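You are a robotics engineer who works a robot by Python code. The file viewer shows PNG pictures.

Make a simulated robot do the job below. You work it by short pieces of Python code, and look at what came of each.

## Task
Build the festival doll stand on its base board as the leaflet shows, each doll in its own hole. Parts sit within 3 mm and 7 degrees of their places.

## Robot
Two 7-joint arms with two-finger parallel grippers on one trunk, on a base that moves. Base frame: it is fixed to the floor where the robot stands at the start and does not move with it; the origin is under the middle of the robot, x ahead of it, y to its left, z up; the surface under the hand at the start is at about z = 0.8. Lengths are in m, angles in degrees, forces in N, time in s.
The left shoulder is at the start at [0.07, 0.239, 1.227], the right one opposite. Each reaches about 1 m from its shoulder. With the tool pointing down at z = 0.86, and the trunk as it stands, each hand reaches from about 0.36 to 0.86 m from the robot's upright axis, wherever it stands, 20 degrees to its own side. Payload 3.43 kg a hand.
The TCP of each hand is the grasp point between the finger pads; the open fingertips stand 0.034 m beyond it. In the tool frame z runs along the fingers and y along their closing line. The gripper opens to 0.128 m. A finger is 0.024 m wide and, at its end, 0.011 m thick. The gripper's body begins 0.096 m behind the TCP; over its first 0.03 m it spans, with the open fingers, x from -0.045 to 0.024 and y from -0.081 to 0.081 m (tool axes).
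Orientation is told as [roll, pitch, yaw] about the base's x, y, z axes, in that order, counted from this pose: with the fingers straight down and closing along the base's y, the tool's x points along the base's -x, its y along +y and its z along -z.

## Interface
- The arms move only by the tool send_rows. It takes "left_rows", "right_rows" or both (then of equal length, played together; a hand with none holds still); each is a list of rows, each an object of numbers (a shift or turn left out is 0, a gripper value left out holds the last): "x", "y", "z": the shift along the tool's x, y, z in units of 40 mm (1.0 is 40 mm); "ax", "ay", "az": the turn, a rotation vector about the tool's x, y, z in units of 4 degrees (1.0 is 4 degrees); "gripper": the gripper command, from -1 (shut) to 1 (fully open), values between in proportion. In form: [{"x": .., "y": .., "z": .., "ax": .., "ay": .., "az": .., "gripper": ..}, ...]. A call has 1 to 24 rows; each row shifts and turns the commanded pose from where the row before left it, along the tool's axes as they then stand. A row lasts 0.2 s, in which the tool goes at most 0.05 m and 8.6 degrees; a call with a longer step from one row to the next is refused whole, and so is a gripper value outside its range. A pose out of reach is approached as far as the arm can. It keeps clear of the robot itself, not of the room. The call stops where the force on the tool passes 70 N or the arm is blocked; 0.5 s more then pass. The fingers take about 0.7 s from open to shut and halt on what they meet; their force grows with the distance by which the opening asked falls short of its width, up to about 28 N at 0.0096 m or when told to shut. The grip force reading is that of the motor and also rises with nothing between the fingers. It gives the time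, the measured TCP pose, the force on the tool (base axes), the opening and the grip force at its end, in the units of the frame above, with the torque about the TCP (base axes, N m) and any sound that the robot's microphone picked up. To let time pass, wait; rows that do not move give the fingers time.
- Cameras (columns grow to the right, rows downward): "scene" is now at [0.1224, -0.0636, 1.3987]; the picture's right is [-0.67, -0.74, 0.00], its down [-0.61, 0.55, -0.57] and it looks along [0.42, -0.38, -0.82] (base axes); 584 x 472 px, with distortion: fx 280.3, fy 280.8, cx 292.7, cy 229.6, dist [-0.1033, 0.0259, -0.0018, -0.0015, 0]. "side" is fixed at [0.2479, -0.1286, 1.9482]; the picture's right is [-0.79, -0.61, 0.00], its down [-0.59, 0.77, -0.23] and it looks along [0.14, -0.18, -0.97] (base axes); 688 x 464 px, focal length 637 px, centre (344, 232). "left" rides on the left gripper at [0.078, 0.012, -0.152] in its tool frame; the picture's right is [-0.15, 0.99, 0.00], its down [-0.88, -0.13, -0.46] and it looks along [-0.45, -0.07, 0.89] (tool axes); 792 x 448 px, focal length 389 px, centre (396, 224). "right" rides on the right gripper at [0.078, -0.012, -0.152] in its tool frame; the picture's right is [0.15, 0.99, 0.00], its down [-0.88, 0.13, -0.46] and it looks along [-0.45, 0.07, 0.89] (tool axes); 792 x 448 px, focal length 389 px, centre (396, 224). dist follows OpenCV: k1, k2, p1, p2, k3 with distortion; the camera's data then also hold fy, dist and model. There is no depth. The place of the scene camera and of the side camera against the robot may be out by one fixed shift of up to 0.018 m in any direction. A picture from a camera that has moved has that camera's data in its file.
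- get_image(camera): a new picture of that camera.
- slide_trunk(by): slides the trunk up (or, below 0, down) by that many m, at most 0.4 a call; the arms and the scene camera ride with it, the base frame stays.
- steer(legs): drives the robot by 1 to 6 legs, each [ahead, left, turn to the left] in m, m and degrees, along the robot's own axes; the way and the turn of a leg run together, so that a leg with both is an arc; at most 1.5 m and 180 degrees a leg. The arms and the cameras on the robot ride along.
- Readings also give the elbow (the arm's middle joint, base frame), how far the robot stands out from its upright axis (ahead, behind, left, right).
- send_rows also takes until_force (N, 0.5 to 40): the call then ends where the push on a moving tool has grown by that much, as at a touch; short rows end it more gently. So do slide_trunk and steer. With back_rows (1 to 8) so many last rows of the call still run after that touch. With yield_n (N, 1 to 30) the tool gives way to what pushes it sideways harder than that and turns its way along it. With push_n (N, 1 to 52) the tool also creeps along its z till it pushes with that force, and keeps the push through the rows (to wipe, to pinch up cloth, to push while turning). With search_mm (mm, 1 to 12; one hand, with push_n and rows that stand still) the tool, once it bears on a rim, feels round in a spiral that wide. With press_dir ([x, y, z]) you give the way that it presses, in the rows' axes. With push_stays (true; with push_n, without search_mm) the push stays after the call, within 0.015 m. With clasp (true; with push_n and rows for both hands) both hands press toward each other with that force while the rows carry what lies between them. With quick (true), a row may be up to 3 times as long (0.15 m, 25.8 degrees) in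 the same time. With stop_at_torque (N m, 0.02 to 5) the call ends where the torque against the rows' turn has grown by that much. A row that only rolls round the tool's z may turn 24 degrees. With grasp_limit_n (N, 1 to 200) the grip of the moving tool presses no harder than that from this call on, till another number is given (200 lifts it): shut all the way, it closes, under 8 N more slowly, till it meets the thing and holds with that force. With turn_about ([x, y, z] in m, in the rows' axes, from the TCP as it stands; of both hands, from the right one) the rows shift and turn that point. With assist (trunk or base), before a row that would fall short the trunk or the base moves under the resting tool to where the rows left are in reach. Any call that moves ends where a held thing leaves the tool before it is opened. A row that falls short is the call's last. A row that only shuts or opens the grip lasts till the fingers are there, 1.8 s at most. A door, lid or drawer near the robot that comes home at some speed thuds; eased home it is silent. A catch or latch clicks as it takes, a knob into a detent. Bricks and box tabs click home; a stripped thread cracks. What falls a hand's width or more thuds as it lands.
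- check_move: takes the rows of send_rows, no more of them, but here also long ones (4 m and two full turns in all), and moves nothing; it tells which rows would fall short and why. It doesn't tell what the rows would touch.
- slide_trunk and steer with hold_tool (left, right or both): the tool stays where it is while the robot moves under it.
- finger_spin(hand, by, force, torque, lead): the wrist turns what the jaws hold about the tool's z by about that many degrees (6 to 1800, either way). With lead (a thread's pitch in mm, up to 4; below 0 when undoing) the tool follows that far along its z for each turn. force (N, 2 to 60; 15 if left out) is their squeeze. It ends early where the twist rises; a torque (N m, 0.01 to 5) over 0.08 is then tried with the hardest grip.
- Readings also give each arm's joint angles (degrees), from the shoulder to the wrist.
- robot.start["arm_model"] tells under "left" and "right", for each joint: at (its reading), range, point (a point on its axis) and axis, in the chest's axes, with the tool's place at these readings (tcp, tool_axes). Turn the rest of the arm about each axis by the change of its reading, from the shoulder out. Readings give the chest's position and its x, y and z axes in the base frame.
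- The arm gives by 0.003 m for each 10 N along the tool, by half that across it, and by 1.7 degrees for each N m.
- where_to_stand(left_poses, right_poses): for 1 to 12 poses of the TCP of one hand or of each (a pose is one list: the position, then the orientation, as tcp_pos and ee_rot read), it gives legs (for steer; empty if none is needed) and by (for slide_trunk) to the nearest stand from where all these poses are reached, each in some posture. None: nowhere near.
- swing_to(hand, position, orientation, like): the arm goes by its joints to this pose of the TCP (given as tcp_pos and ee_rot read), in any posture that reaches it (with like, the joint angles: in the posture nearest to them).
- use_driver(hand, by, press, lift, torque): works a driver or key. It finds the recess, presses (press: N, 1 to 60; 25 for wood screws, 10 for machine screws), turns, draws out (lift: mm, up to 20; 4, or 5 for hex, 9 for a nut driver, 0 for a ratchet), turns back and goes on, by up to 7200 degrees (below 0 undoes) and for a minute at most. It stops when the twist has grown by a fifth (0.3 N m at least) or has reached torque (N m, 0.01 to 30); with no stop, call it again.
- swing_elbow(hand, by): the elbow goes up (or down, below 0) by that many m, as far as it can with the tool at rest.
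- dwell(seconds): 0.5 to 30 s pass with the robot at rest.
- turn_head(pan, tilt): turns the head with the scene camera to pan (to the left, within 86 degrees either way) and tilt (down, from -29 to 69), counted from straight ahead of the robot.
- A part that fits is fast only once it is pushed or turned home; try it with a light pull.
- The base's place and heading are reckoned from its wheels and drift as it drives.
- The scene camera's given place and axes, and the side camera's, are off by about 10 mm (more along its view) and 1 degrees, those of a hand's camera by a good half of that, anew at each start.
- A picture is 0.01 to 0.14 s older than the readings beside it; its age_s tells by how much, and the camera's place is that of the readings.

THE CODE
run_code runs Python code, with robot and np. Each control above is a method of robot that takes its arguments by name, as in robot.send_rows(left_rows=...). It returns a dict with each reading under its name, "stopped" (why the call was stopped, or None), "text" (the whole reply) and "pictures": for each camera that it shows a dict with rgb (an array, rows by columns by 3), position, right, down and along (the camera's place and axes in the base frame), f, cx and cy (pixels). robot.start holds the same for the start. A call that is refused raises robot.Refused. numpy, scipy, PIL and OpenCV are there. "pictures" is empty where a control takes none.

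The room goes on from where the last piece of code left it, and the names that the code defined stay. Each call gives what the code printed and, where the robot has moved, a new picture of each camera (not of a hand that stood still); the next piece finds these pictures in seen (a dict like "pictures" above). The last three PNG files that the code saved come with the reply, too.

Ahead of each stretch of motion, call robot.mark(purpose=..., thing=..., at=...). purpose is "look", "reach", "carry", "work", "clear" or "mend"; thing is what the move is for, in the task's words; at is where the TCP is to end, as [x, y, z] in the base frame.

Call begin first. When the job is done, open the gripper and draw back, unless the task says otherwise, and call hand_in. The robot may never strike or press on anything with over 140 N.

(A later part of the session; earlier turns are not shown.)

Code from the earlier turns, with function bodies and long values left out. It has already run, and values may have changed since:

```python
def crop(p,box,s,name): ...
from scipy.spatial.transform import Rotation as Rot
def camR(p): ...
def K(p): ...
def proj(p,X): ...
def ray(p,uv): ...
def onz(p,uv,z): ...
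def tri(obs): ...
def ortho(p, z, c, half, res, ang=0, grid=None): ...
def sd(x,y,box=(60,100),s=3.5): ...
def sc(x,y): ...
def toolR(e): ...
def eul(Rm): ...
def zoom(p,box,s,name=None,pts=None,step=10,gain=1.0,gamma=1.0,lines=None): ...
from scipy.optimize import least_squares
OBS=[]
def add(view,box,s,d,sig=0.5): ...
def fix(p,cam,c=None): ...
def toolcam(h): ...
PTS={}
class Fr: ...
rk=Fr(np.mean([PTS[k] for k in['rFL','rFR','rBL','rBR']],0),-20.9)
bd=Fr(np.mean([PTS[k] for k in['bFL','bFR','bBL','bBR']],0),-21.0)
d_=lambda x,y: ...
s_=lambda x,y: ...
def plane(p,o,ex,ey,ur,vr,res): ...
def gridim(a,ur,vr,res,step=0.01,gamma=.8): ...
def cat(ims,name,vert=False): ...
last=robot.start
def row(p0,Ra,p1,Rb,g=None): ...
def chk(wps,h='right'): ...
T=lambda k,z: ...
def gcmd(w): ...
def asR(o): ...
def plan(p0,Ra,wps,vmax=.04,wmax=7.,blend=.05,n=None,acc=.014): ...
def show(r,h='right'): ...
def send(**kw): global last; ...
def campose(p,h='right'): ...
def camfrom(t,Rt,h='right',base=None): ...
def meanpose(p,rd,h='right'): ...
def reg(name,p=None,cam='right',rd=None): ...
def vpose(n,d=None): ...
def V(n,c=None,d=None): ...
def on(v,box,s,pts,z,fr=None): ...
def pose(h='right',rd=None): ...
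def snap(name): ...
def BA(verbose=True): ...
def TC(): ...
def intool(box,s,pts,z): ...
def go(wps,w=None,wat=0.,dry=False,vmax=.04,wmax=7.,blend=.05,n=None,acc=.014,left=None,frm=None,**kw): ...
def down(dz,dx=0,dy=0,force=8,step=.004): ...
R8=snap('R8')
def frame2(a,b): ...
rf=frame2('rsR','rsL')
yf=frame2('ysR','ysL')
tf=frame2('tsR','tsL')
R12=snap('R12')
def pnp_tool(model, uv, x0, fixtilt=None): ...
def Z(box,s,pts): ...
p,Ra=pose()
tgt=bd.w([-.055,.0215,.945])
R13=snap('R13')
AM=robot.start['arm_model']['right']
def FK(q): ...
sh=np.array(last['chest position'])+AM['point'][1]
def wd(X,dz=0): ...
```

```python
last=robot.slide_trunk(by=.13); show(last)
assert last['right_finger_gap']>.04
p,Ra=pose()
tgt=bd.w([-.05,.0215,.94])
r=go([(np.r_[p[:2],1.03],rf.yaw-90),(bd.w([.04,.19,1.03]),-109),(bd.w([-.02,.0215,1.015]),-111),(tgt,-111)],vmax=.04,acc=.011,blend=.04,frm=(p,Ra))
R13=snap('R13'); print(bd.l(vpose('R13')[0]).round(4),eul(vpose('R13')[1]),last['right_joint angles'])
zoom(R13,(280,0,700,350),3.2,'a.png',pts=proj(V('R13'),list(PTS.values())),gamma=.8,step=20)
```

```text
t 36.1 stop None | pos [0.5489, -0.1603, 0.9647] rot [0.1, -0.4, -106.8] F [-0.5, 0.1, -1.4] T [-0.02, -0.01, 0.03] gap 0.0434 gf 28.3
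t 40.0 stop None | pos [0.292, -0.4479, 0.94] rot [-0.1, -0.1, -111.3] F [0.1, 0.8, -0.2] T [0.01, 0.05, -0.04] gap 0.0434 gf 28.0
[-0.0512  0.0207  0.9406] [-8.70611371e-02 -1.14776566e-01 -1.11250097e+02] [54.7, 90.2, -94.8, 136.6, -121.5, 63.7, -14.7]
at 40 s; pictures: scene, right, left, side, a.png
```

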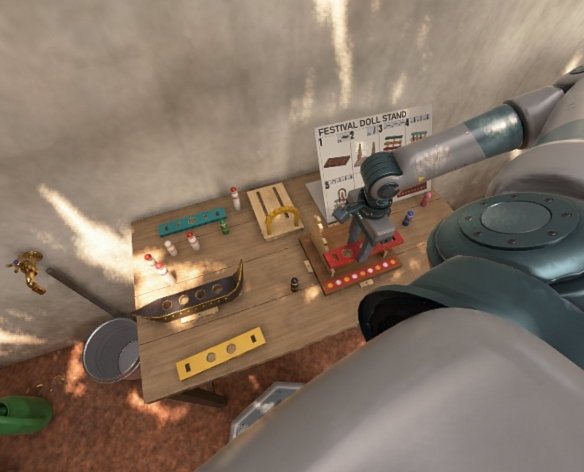

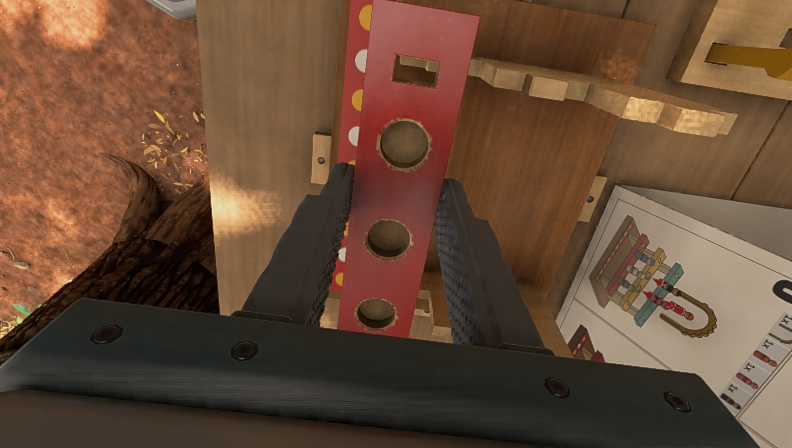

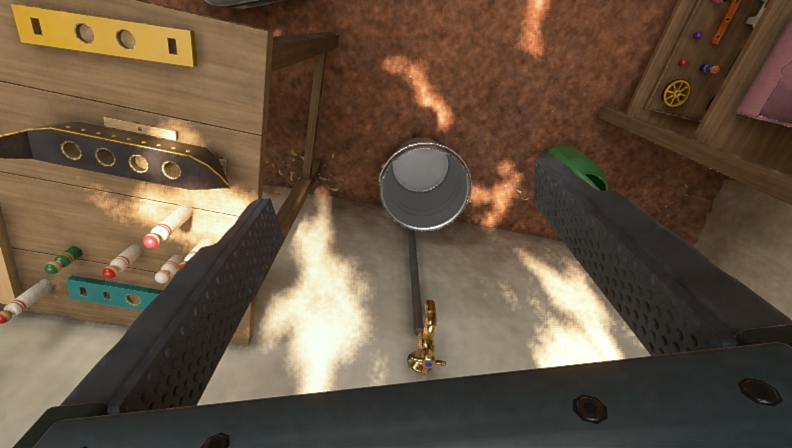

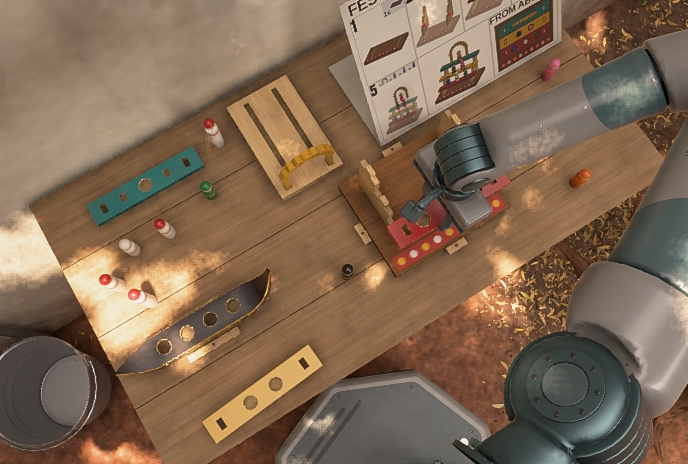

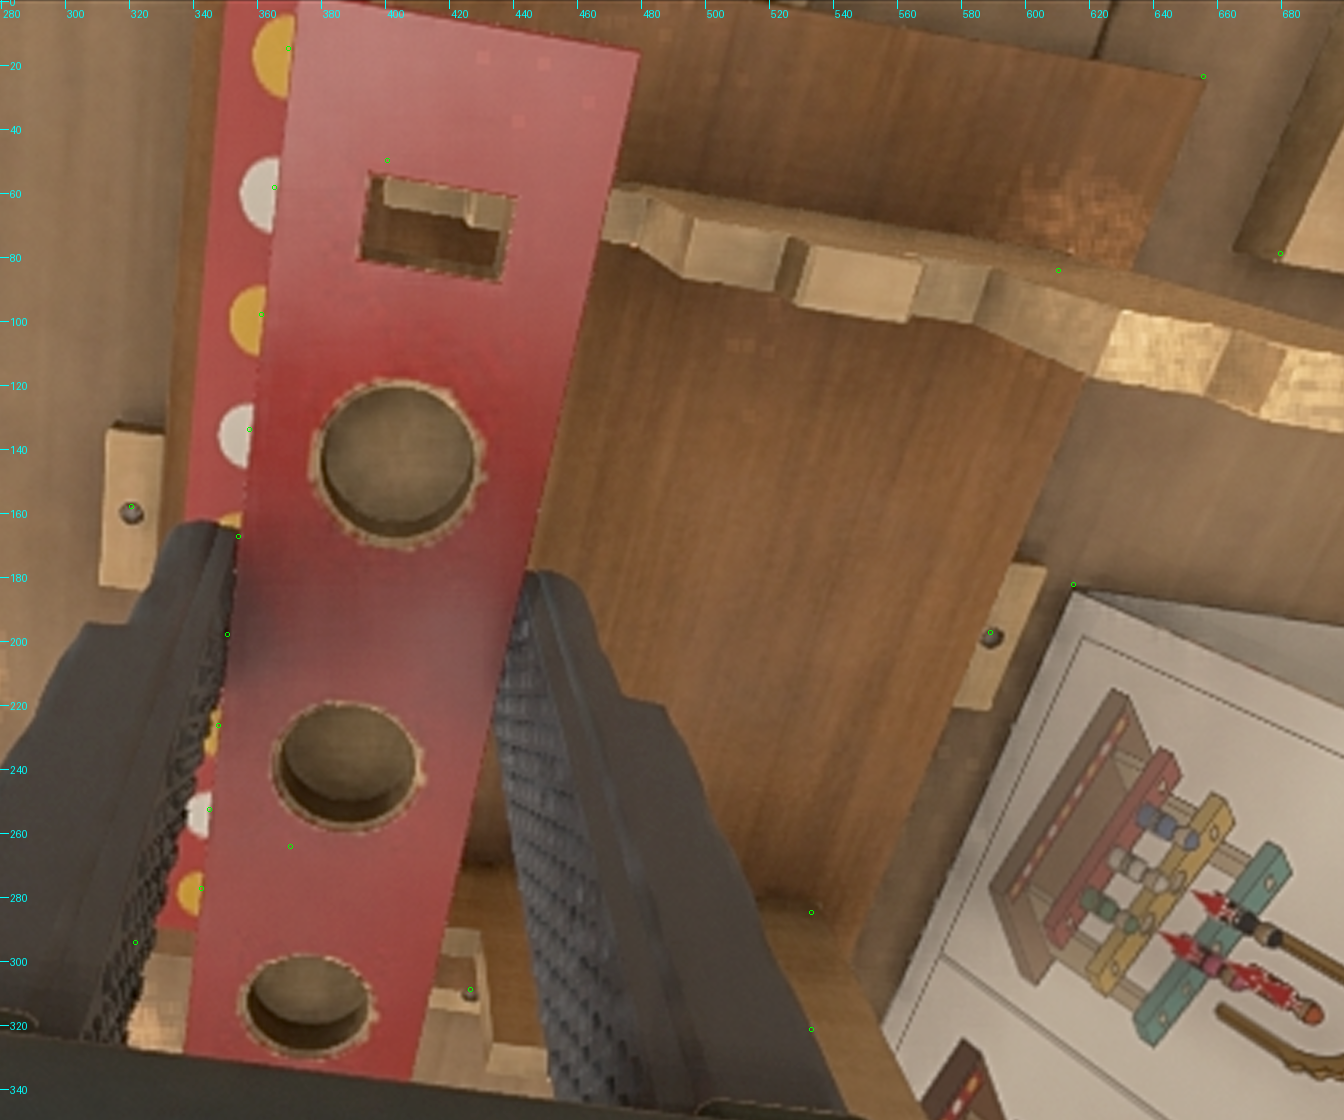

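```python
add('R13',(280,0),3.2,dict(scF=(131,513),scB=(991,637),bBL=(1203,80),leafL=(1073,591),rFR=(1280,262),BLt2=(858.5,283),BLs2b=(693,219),BLs2a=(682,277)),.5)
add('R8',(0,0),2.6,dict(BRt1=(150,97),BRs2b=(93,261),BRs2a=(38,254),BRin=(249,227)),.6)
add('R13',(280,0),3.2,dict(BRin=(478,929),BRs2b=(487,1041)),.8)
BA()
for k in ['d1','d5','d9','sLf','sLb','sRf','sRb','BRin','BRs2b']: print(k,bd.l(PTS[k]).round(4))
for k in ['Rt1','Rt2','Rt3','Ls1a','Ls2a']: print(k,rk.l(PTS[k]).round(4))
print(on('R13',(280,0),3.2,[(811,244),(921,260),(907,323),(795,306)],.899,bd).round(4))
print(on('R13',(280,0),3.2,[(693,219),(682,277)],.888,bd).round(4))
print(on('R13',(280,0),3.2,[(1124,310),(1090,373)],.928,bd).round(4))
print(on('R8',(0,0),2.6,[(115,42),(166,50),(183,151),(134,145)],.859,bd).round(4))
def strl(u0,v0,z0=.804,yaw=0):
    pr=[(-.071,0),(-.071,.045),(-.0563,.045),(-.0563,.055),(-.039,.055),(-.039,.045),(-.0235,.045),(-.0235,.085),(-.0087,.085),(-.0087,.095),(.0087,.095),(.0087,.085),(.024,.085),(.024,.125),(.039,.125),(.039,.135),(.0563,.135),(.0563,.125),(.071,.125),(.071,0)]
    Ls=[]
    for s in (-.0044,.0044): Ls.append(bd.w([[u0+u,v0+s,z0+z] for u,z in pr]))
    for u,z in pr[1:-1]: Ls.append(bd.w([[u0+u,v0-.0044,z0+z],[u0+u,v0+.0044,z0+z]]))
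    return Ls
SL=strl(.0135,.0826)+strl(.014,-.0878)
zoom(R13,(380,30,760,160),3.6,'a.png',lines=[proj(V('R13'),l) for l in SL],gamma=.8,step=20)
zoom(R8,(0,0,200,330),3.4,'b.png',lines=[proj(V('R8'),l) for l in SL[20:]],gamma=.8,step=20)
```

```text
D0 rms 0.27 [] 
S0 rms 0.22 [] 
R0 rms 0.27 [] [-0.01, 0.11, 0.44, 0.03, -0.07, -0.04]
L0 rms 0.33 [] [-0.04, -0.25, -0.4, 0.02, -0.0, -0.01]
R1 rms 0.32 [] [0.31, -0.03, -0.59, -0.09, 0.02, 0.02]
R2 rms 0.22 [] [0.47, -0.45, 1.0, 0.03, -0.09, -0.06]
R4 rms 0.24 [] [0.22, 0.46, -0.56, 0.04, -0.0, 0.01]
R5 rms 0.21 [] [-0.27, -0.32, -0.14, -0.04, 0.04, 0.06]
R7 rms 0.39 [('tsR', [1.2, -0.3])] [-0.61, -0.36, -0.17, 0.09, 0.06, -0.02]
R8 rms 0.25 [] [0.0, -0.7, -0.01, -0.06, 0.02, 0.02]
R10 rms 0.31 [('green', [-1.0, -0.7])] [-0.23, 0.54, 0.45, 0.0, 0.03, -0.0]
R11 rms 0.2 [] [-0.22, 0.46, 0.91, -0.01, 0.01, 0.03]
R13 rms 0.34 [] [0.35, 0.61, -0.74, 0.03, 0.0, -0.0]
finger [[0.2, -0.3], [0.5, 0.6], [-0.2, 0.7], [0.0, -0.3], [2.0, 0.5], [-0.6, -0.5]]
pad half 0.011505528157874778
side [ 2.1 -2.3 14. ] [ 0.27 -0.21 -0.32]
scene [ 8.  -7.2  5.2] [-0.66  0.17 -0.01]
right [ 2.4 -0.  -2.6] [0.4  0.34 0.47]
left [-4.3 -2.8  7.9] [-0.21 -0.   -0.4 ]
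d1 [-0.0801  0.0995  0.8153]
d5 [-0.0802 -0.0029  0.8153]
d9 [-0.0804 -0.1051  0.8153]
sLf [-0.0577  0.0822  0.8154]
sLb [0.0863 0.082  0.8153]
sRf [-0.058  -0.0878  0.8154]
sRb [ 0.086  -0.0874  0.8153]
BRin [-0.0129 -0.071   0.8625]
BRs2b [-0.0154 -0.0635  0.9069]
Rt1 [-0.0291 -0.0335  0.8578]
Rt2 [ 0.0186 -0.0338  0.8991]
Rt3 [ 0.0641 -0.0342  0.9429]
Ls1a [-0.0524  0.0215  0.8474]
Ls2a [-0.0041  0.0219  0.885 ]
[[0.0048 0.0867 0.899 ]
 [0.0215 0.0869 0.899 ]
 [0.0225 0.0779 0.899 ]
 [0.0051 0.0778 0.899 ]]
[[-0.0106  0.0867  0.888 ]
 [-0.01    0.0782  0.888 ]]
[[0.0369 0.0869 0.928 ]
 [0.0359 0.0788 0.928 ]]
[[-0.0412 -0.091   0.859 ]
 [-0.0412 -0.0822  0.859 ]
 [-0.0242 -0.0831  0.859 ]
 [-0.0239 -0.092   0.859 ]]
at 40 s; pictures: a.png, b.png
```

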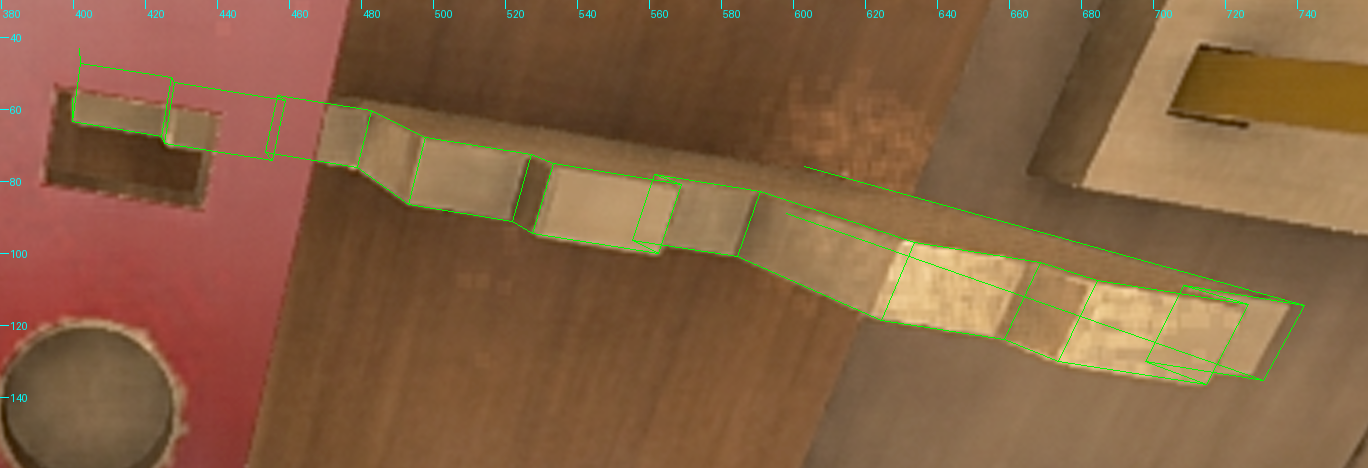

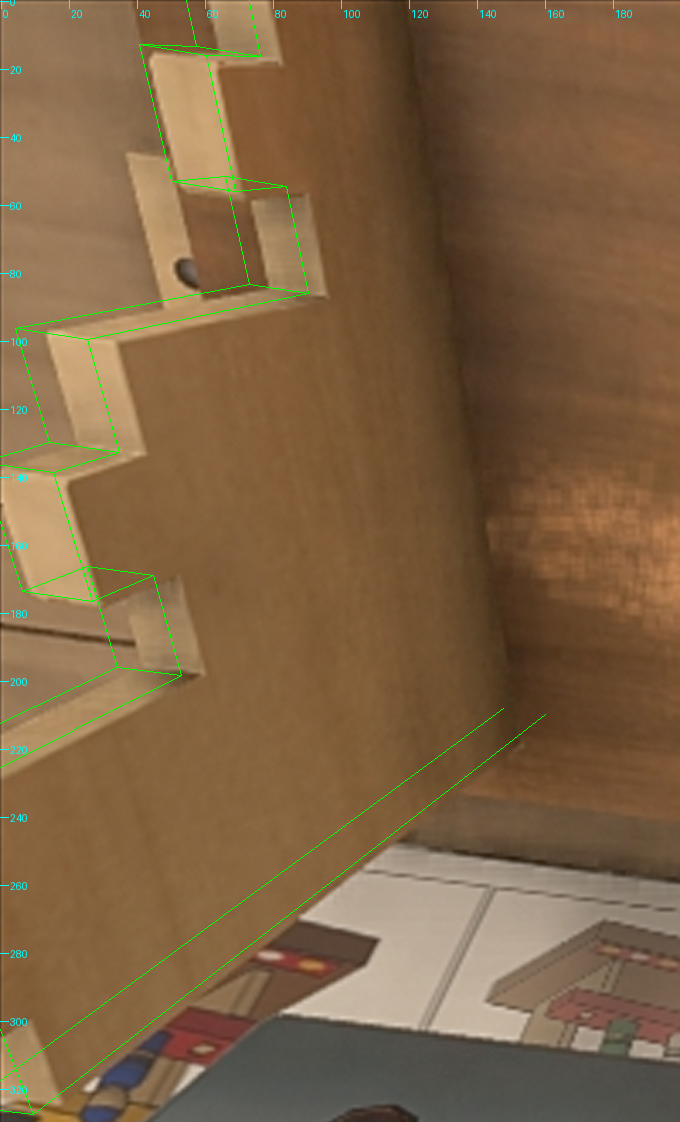

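```python
OBS[:]=[o for o in OBS if o[1] not in('BRin','BRs2b')]
for k in ('BRin','BRs2b'): PTS.pop(k,None)
r=go([(bd.w([-.0338,.0215,.899]),-110.7)],vmax=.018,acc=.007,frm='R13')
R14=snap('R14'); print(bd.l(vpose('R14')[0]).round(4),eul(vpose('R14')[1]))
zoom(R14,(370,30,560,130),7,'a.png',gamma=.8)
zoom(R14,(280,0,700,350),3.2,'b.png',pts=proj(V('R14'),list(PTS.values())),gamma=.8,step=20)
```

```text
t 41.4 stop None | pos [0.3085, -0.454, 0.8995] rot [0.0, -0.1, -110.8] F [0.0, -0.2, 1.1] T [-0.01, -0.01, -0.01] gap 0.0434 gf 28.2
[-0.0327  0.0208  0.8995] [-8.58029454e-02 -9.62916202e-02 -1.10776693e+02]
at 41 s; pictures: scene, right, side, a.png, b.png
```

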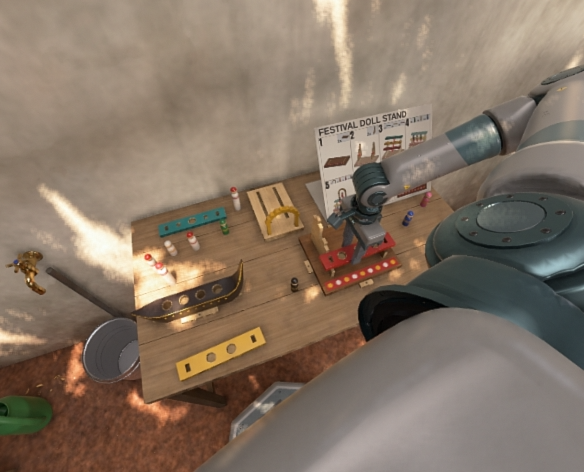

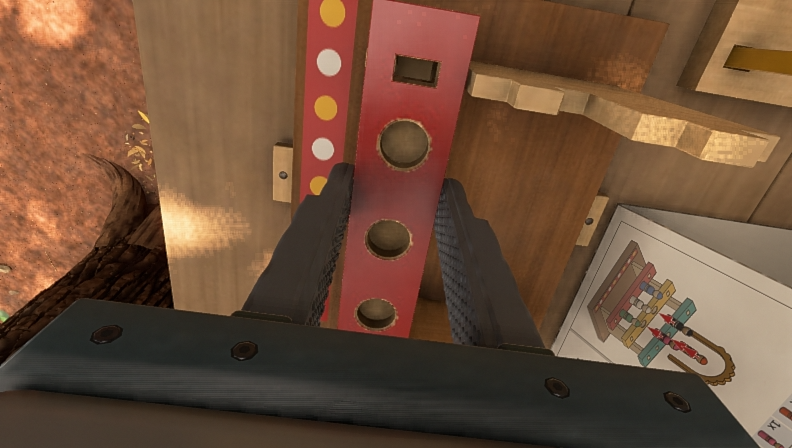

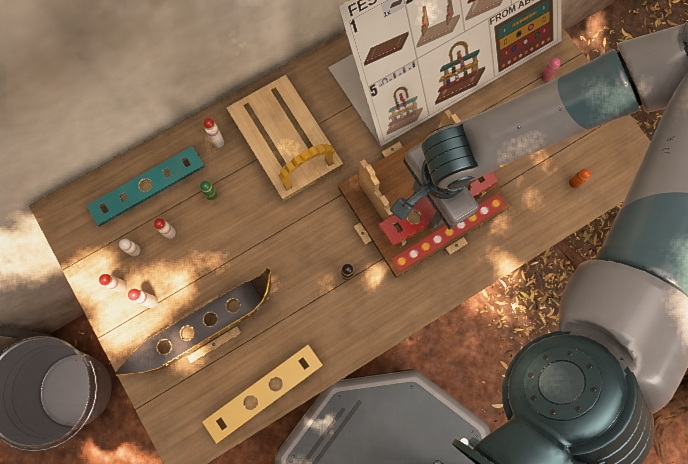

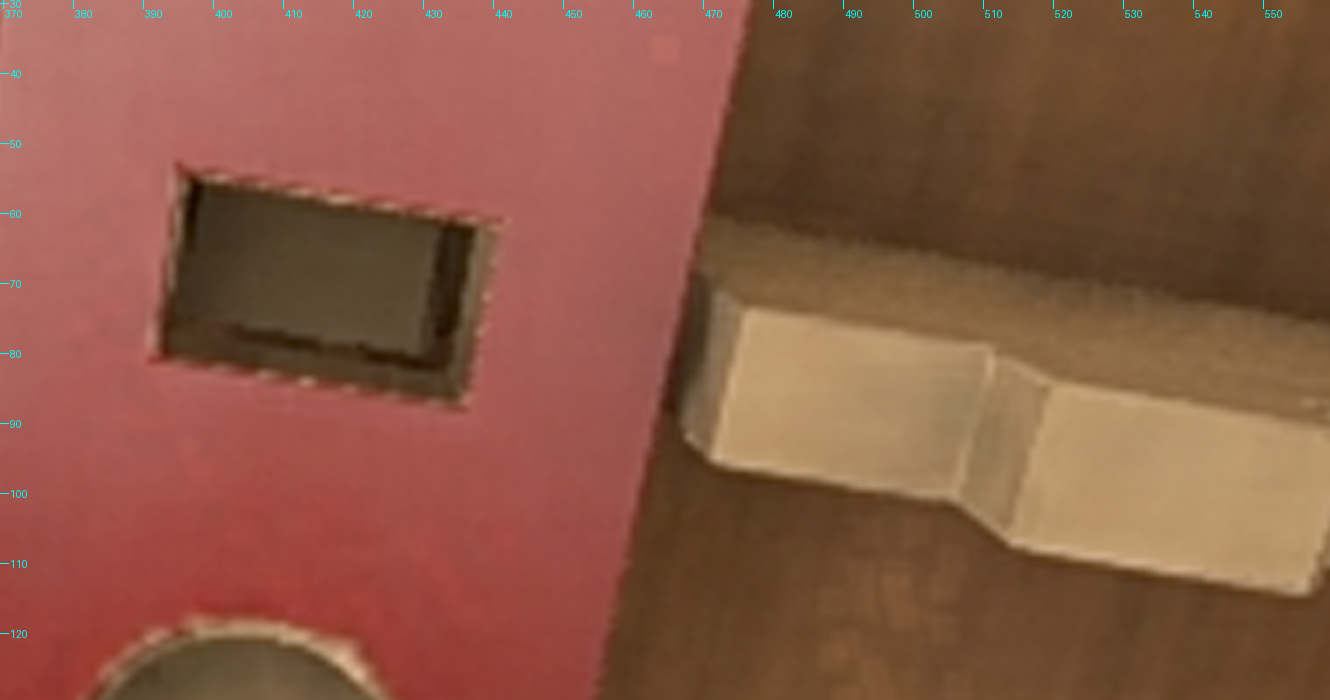

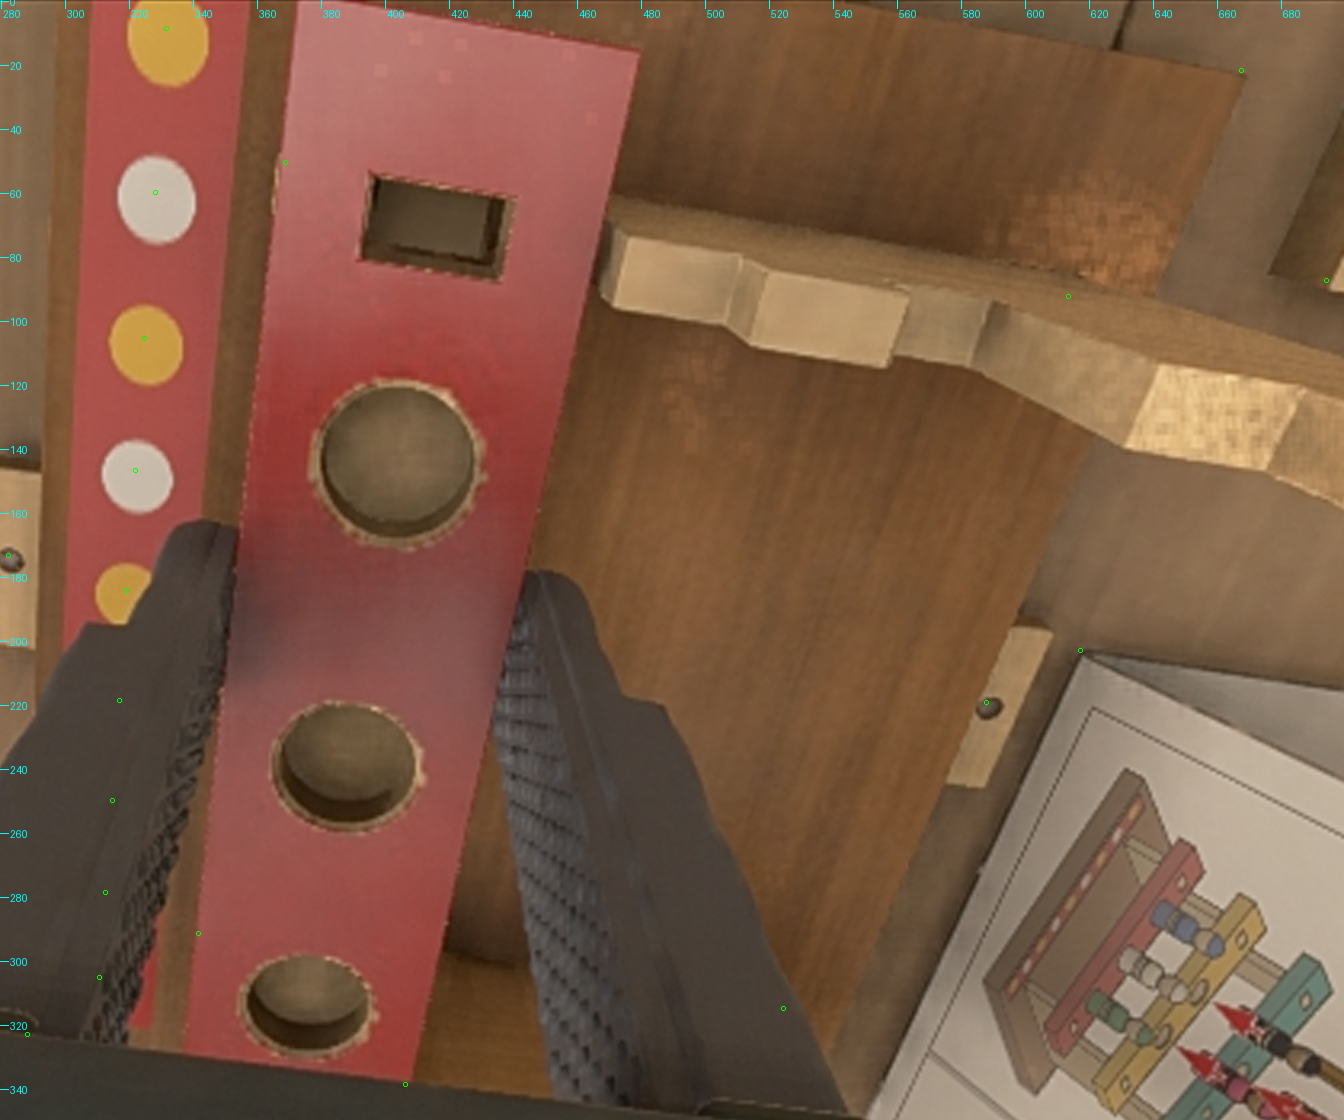

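```python
add('R14',(280,0),3.2,dict(d2=(157,199),d3=(147,345),d4=(138,477),scF=(11,560),scB=(989,707),bBL=(1245,77),leafL=(1083,655)),.5)
add('R14',(370,30),7,dict(BLs2b=(744,308),BLs2a=(712,461)),.5)
add('R14',(280,0),3.2,dict(BLt2=(829,318)),.5)
BA(False)
t,Rt=vpose('R14'); print(bd.l(t),eul(Rt))
for k in ['BLt2','BLs2a','BLs2b']: print(k,bd.l(PTS[k]).round(4))
print('slot',intool((370,30),7,[(180,165),(503,222),(464,406),(152,356)],.0266).round(4))
print('tab',intool((370,30),7,[(203,190),(440,225),(425,348),(186,312)],.0415).round(4))
```

```text
[-0.0330823   0.0214369   0.89920912] [-1.35750486e-01 -7.97941258e-02 -1.10792039e+02]
BLt2 [0.0133 0.0824 0.8993]
BLs2a [-0.0104  0.0783  0.8893]
BLs2b [-0.0099  0.0864  0.8851]
slot [[ 0.0665 -0.0099  0.0266]
 [ 0.0663  0.0102  0.0266]
 [ 0.0554  0.0099  0.0266]
 [ 0.0554 -0.01    0.0266]]
tab [[ 0.0642 -0.0082  0.0415]
 [ 0.0645  0.0077  0.0415]
 [ 0.0567  0.0082  0.0415]
 [ 0.0565 -0.0082  0.0415]]
at 41 s; pictures: none, as the robot has not moved
```

```python
r=down(.023,dx=-.0002,force=6)
R15=snap('R15'); print(bd.l(vpose('R15')[0]).round(4),eul(vpose('R15')[1]))
zoom(R15,(370,30,560,130),7,'a.png',gamma=.8)
zoom(seen['scene'] if False else robot.get_image(camera='scene')['pictures']['scene'],(300,200,420,310),8,'b.png',gamma=.8)
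```

```text
t 43.2 stop stopped in row 6 (right hand): the force on the tool changed by as much as was asked; the commanded pose now lies on the row's line, as far along as the tool got | pos [0.3092, -0.4538, 0.883] rot [-0.1, -0.3, -111.0] F [-0.4, 0.5, 0.5] T [-0.05, 0.02, -0.06] gap 0.0434 gf 28.0
[-0.0327  0.0214  0.883 ] [  -0.12057441   -0.1858838  -110.9313096 ]
at 43 s; pictures: scene, right, side, a.png, b.png
```

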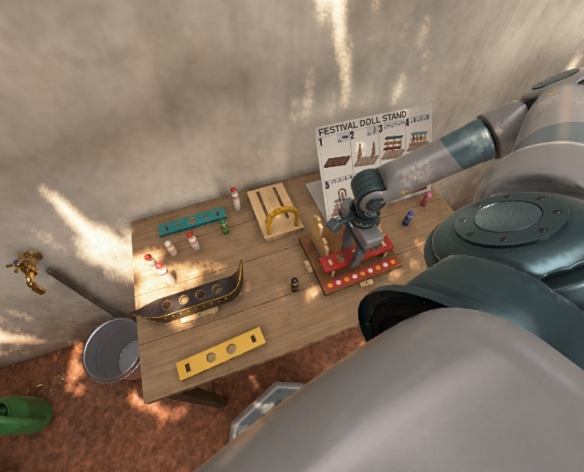

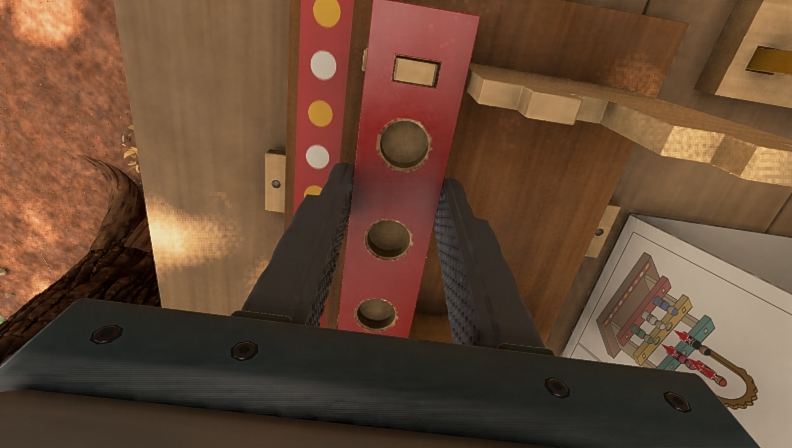

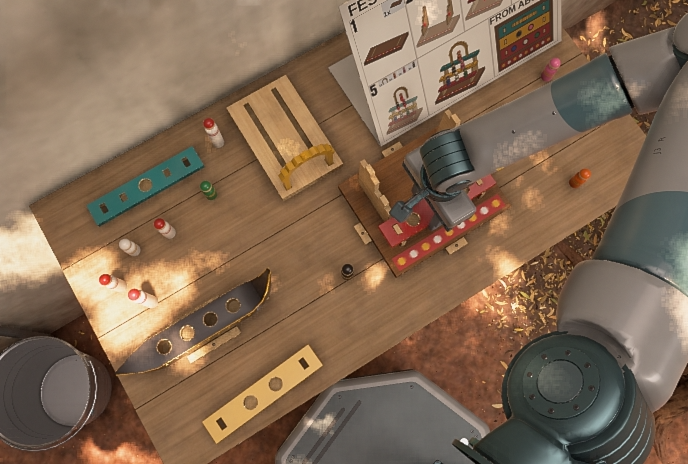

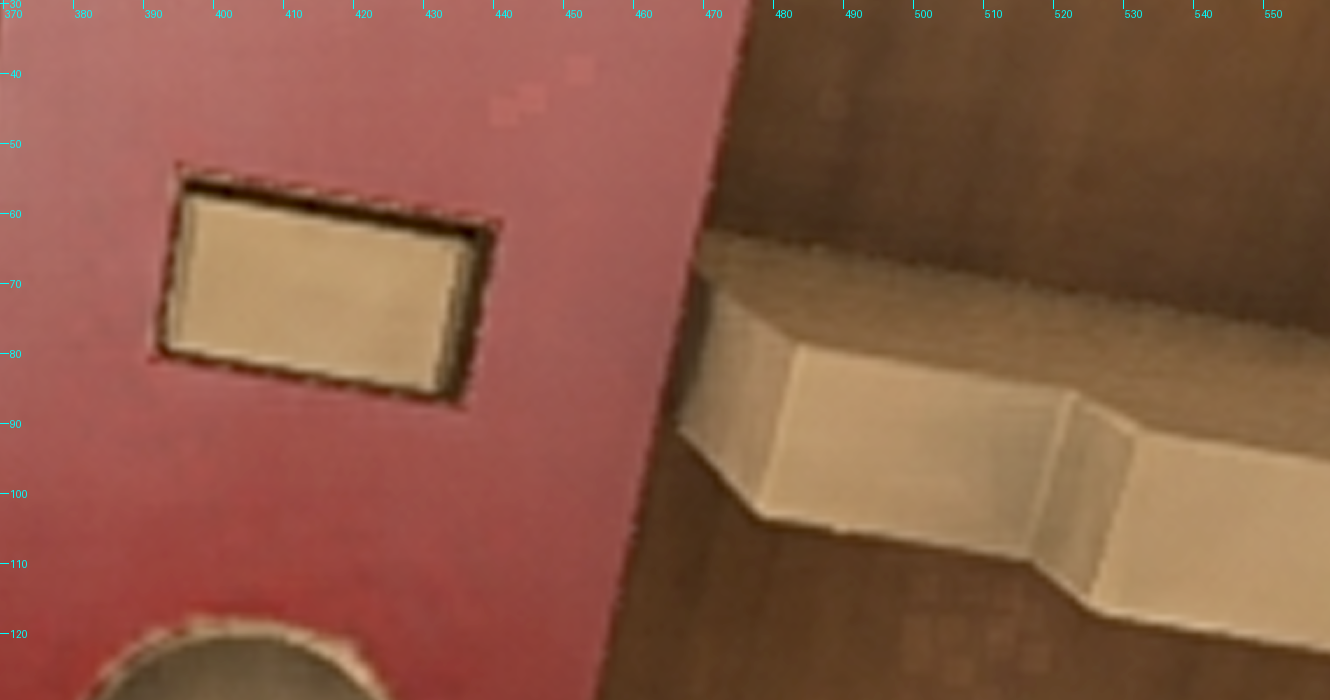

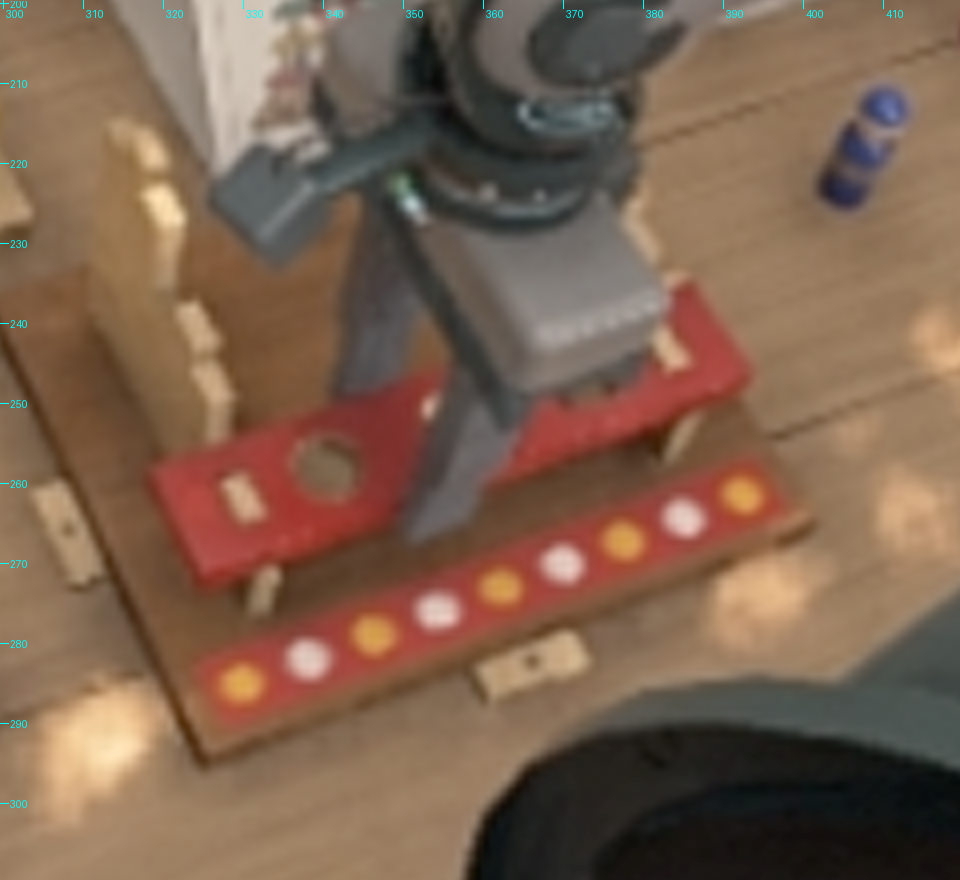

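```python
p,Ra=pose()
robot.mark(purpose='clear',thing='red tread',at=(p+[0,0,.12]).tolist())
r=send(right_rows=[dict(gripper=gcmd(.064))])
yf=frame2('ysR','ysL')
tgt=yf.w([0,.018,.838])
robot.mark(purpose='reach',thing='yellow tread',at=tgt.tolist())
r=go([(p+[0,0,.05],-111),(bd.w([.0,.03,1.03]),-111),([.41,-.25,1.035],-109),(tgt+[0,0,.17],yf.yaw-90),(tgt,yf.yaw-90)],vmax=.042,acc=.012,blend=.04,frm=(p,Ra))
R16=snap('R16'); print(yf.l(vpose('R16')[0]).round(4),eul(vpose('R16')[1]),last['right_joint angles'])
zoom(R16,(260,0,540,350),3.4,'a.png',pts=proj(V('R16'),list(PTS.values())),gamma=.8,step=20)
```

```text
t 44.5 stop None | pos [0.308, -0.4523, 0.8829] rot [0.0, 0.2, -110.3] F [-0.9, -0.1, 0.1] T [0.02, -0.02, 0.02] gap 0.0643 gf 0.0
[ 0.3461 -0.0361  0.8112] -16.63 0.1705
t 49.9 stop None | pos [0.3461, -0.0185, 0.8401] rot [0.1, 0.3, -106.4] F [0.3, 0.0, 0.4] T [0.0, 0.0, -0.01] gap 0.0643 gf 0.1
[-0.0042  0.017   0.8401] [   0.18020141    0.4424285  -106.39486639] [55.0, 19.3, -102.9, 119.4, -131.3, 86.7, 31.6]
at 50 s; pictures: scene, right, side, a.png
```

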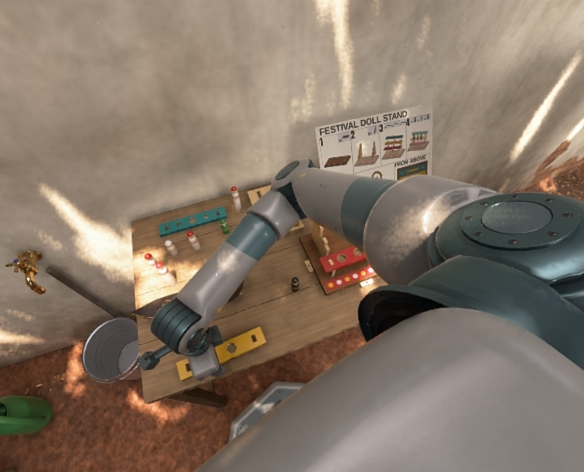

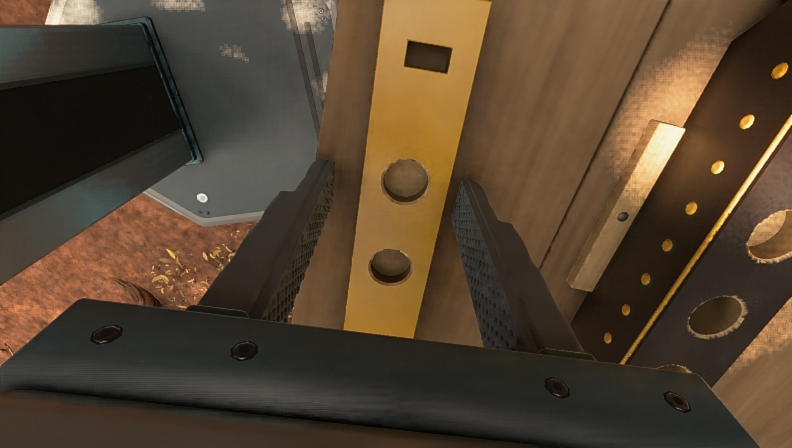

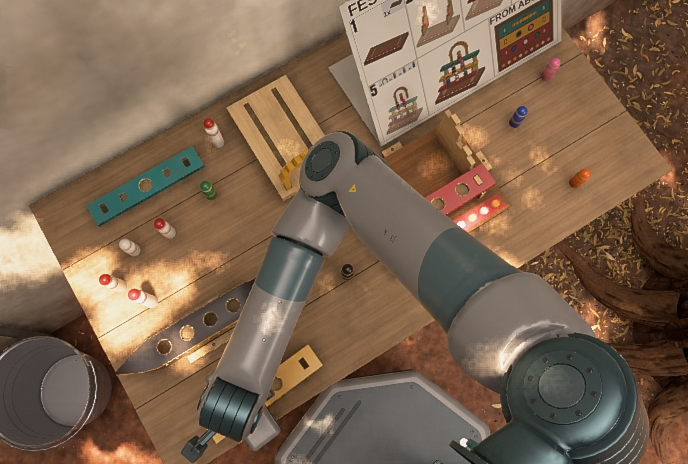

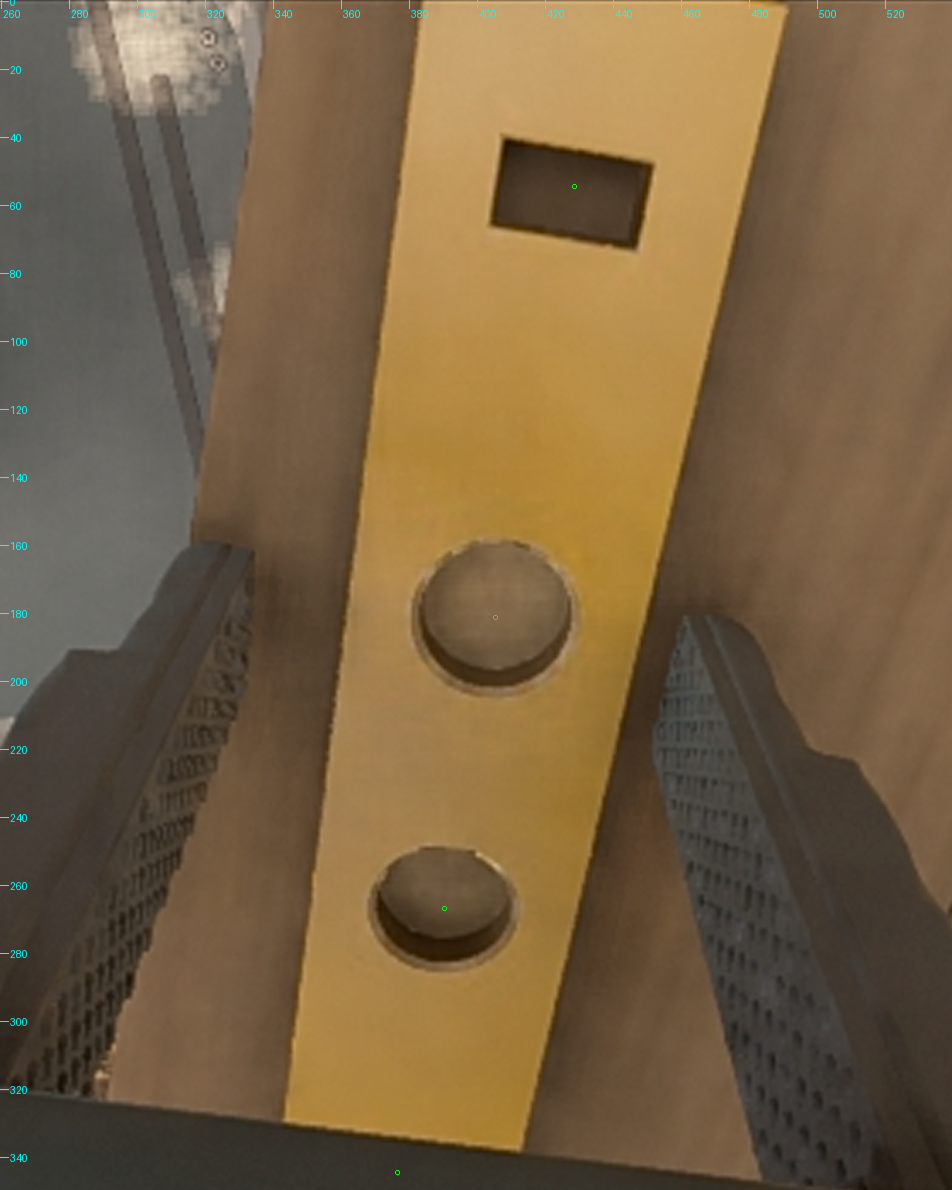

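```python
add('R16',(260,0),3.4,dict(ysL=(571,192),yhL=(495,617),yhR=(443,908)),.6)
YM=[[-.01,.0905,0],[.01,.0905,0],[.01,.0795,0],[-.01,.0795,0],[0,.026,0],[0,-.026,0]]
c,Rm=pnp_tool(YM,Z((260,0),3.4,[(501,134),(655,163),(637,252),(490,225),(495,617),(443,908)]),[-.018,0,.028])
p,Ra=pose(); q=p+Ra@[0,c[1],c[2]-.0262]
print(q, yf.l(q))
rows,_=plan(p,Ra,[(q,yf.yaw-90)],n=2)
r=send(right_rows=rows+[dict(gripper=-1),dict(gripper=-1)])
R17=snap('R17'); print(yf.l(vpose('R17')[0]).round(4),eul(vpose('R17')[1]))
zoom(R17,(300,0,500,350),3.4,'a.png',gamma=.8,step=20)
```

```text
in hand [-0.0182  0.0039  0.0308] [-0.01 -1.29  0.39] res [ 0.4  0.2  0.1 -0.4  0.  -0.1 -0.5  0.3 -0.   0.  -0.1 -0.1]
[ 0.35069057 -0.01967688  0.83555645] [-3.50383356e-04  1.70562663e-02  8.35556453e-01]
t 51.3 stop None | pos [0.3515, -0.0198, 0.8365] rot [-0.2, -0.2, -106.4] F [0.0, -0.2, -0.1] T [0.02, 0.0, 0.04] gap 0.0434 gf 28.6
[0.001  0.0166 0.836 ] [  -0.19707429   -0.20580172 -106.38683008]
at 51 s; pictures: scene, right, side, a.png
```

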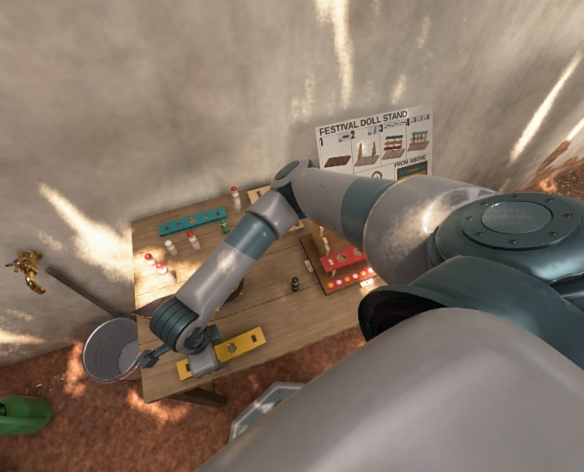

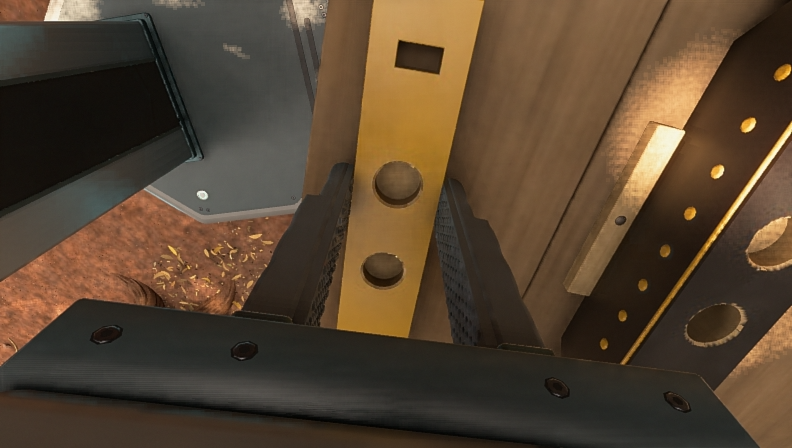

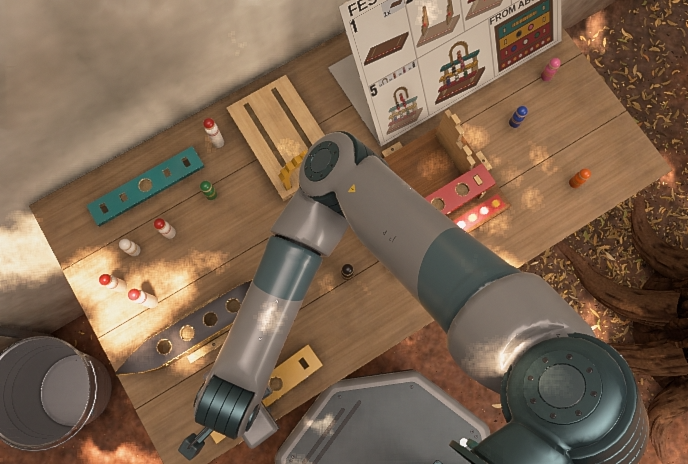

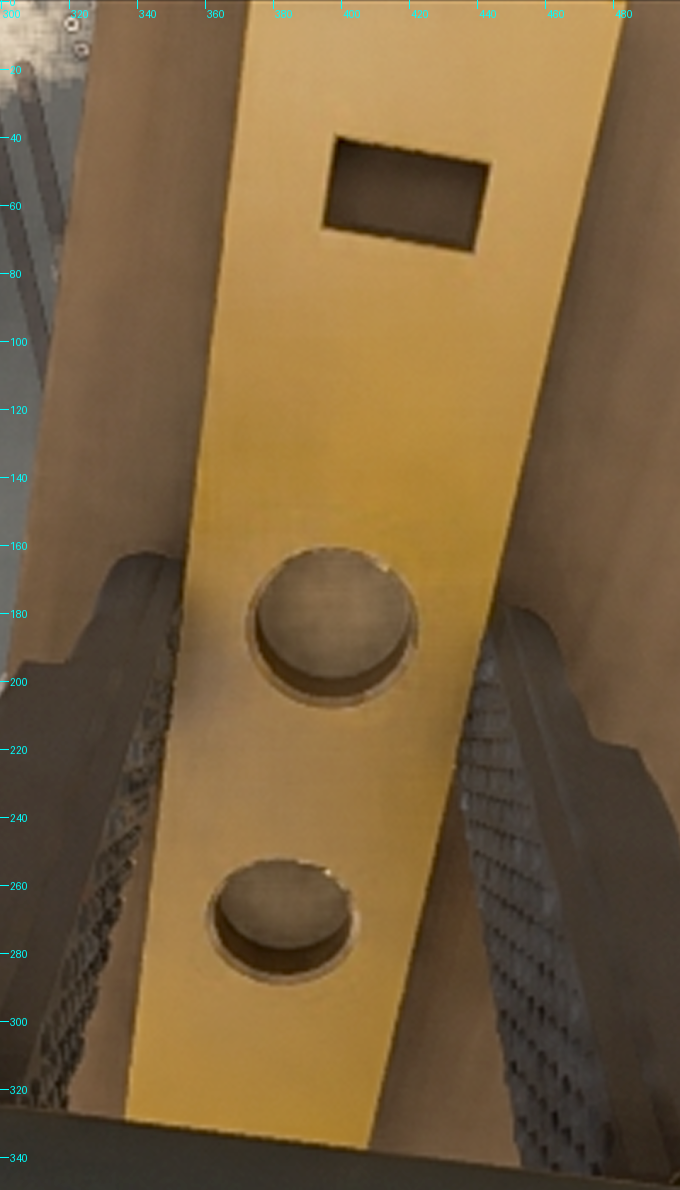

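```python
cY,RmY=pnp_tool(YM,Z((300,0),3.4,[(335,134),(492,163),(474,254),(322,227),(332,626),(283,921)]),[-.018,0,.028])
p,Ra=pose()
v0=-.0027-cY[0]
robot.mark(purpose='carry',thing='yellow tread',at=bd.w([.0137,v0,.923]).tolist())
r=go([(p+[0.01,0,.19],yf.yaw-90),([.41,-.25,1.035],-109),(bd.w([.003,v0,1.03]),-110.7),(bd.w([.009,v0,.943]),-110.7)],vmax=.04,acc=.011,blend=.04,frm=(p,Ra))
R18=snap('R18'); print(bd.l(vpose('R18')[0]).round(4),eul(vpose('R18')[1]))
zoom(R18,(370,20,560,120),7,'a.png',gamma=.8)
zoom(R18,(220,0,640,350),3.2,'b.png',pts=proj(V('R18'),list(PTS.values())),gamma=.8,step=20)
```

```text
in hand [-0.0186 -0.0001  0.0266] [-0.01 -1.15  0.35] res [ 0.   0.1  0.  -0.3  0.  -0.  -0.1  0.3  0.2  0.1 -0.2 -0.1]
t 56.7 stop None | pos [0.3443, -0.4722, 0.9437] rot [0.3, 0.0, -110.6] F [1.1, 0.5, -0.6] T [0.02, -0.01, -0.02] gap 0.0434 gf 27.8
[0.0067 0.0168 0.9432] [ 2.69564225e-01  4.81668692e-02 -1.10597567e+02]
at 57 s; pictures: scene, right, side, a.png, b.png
```

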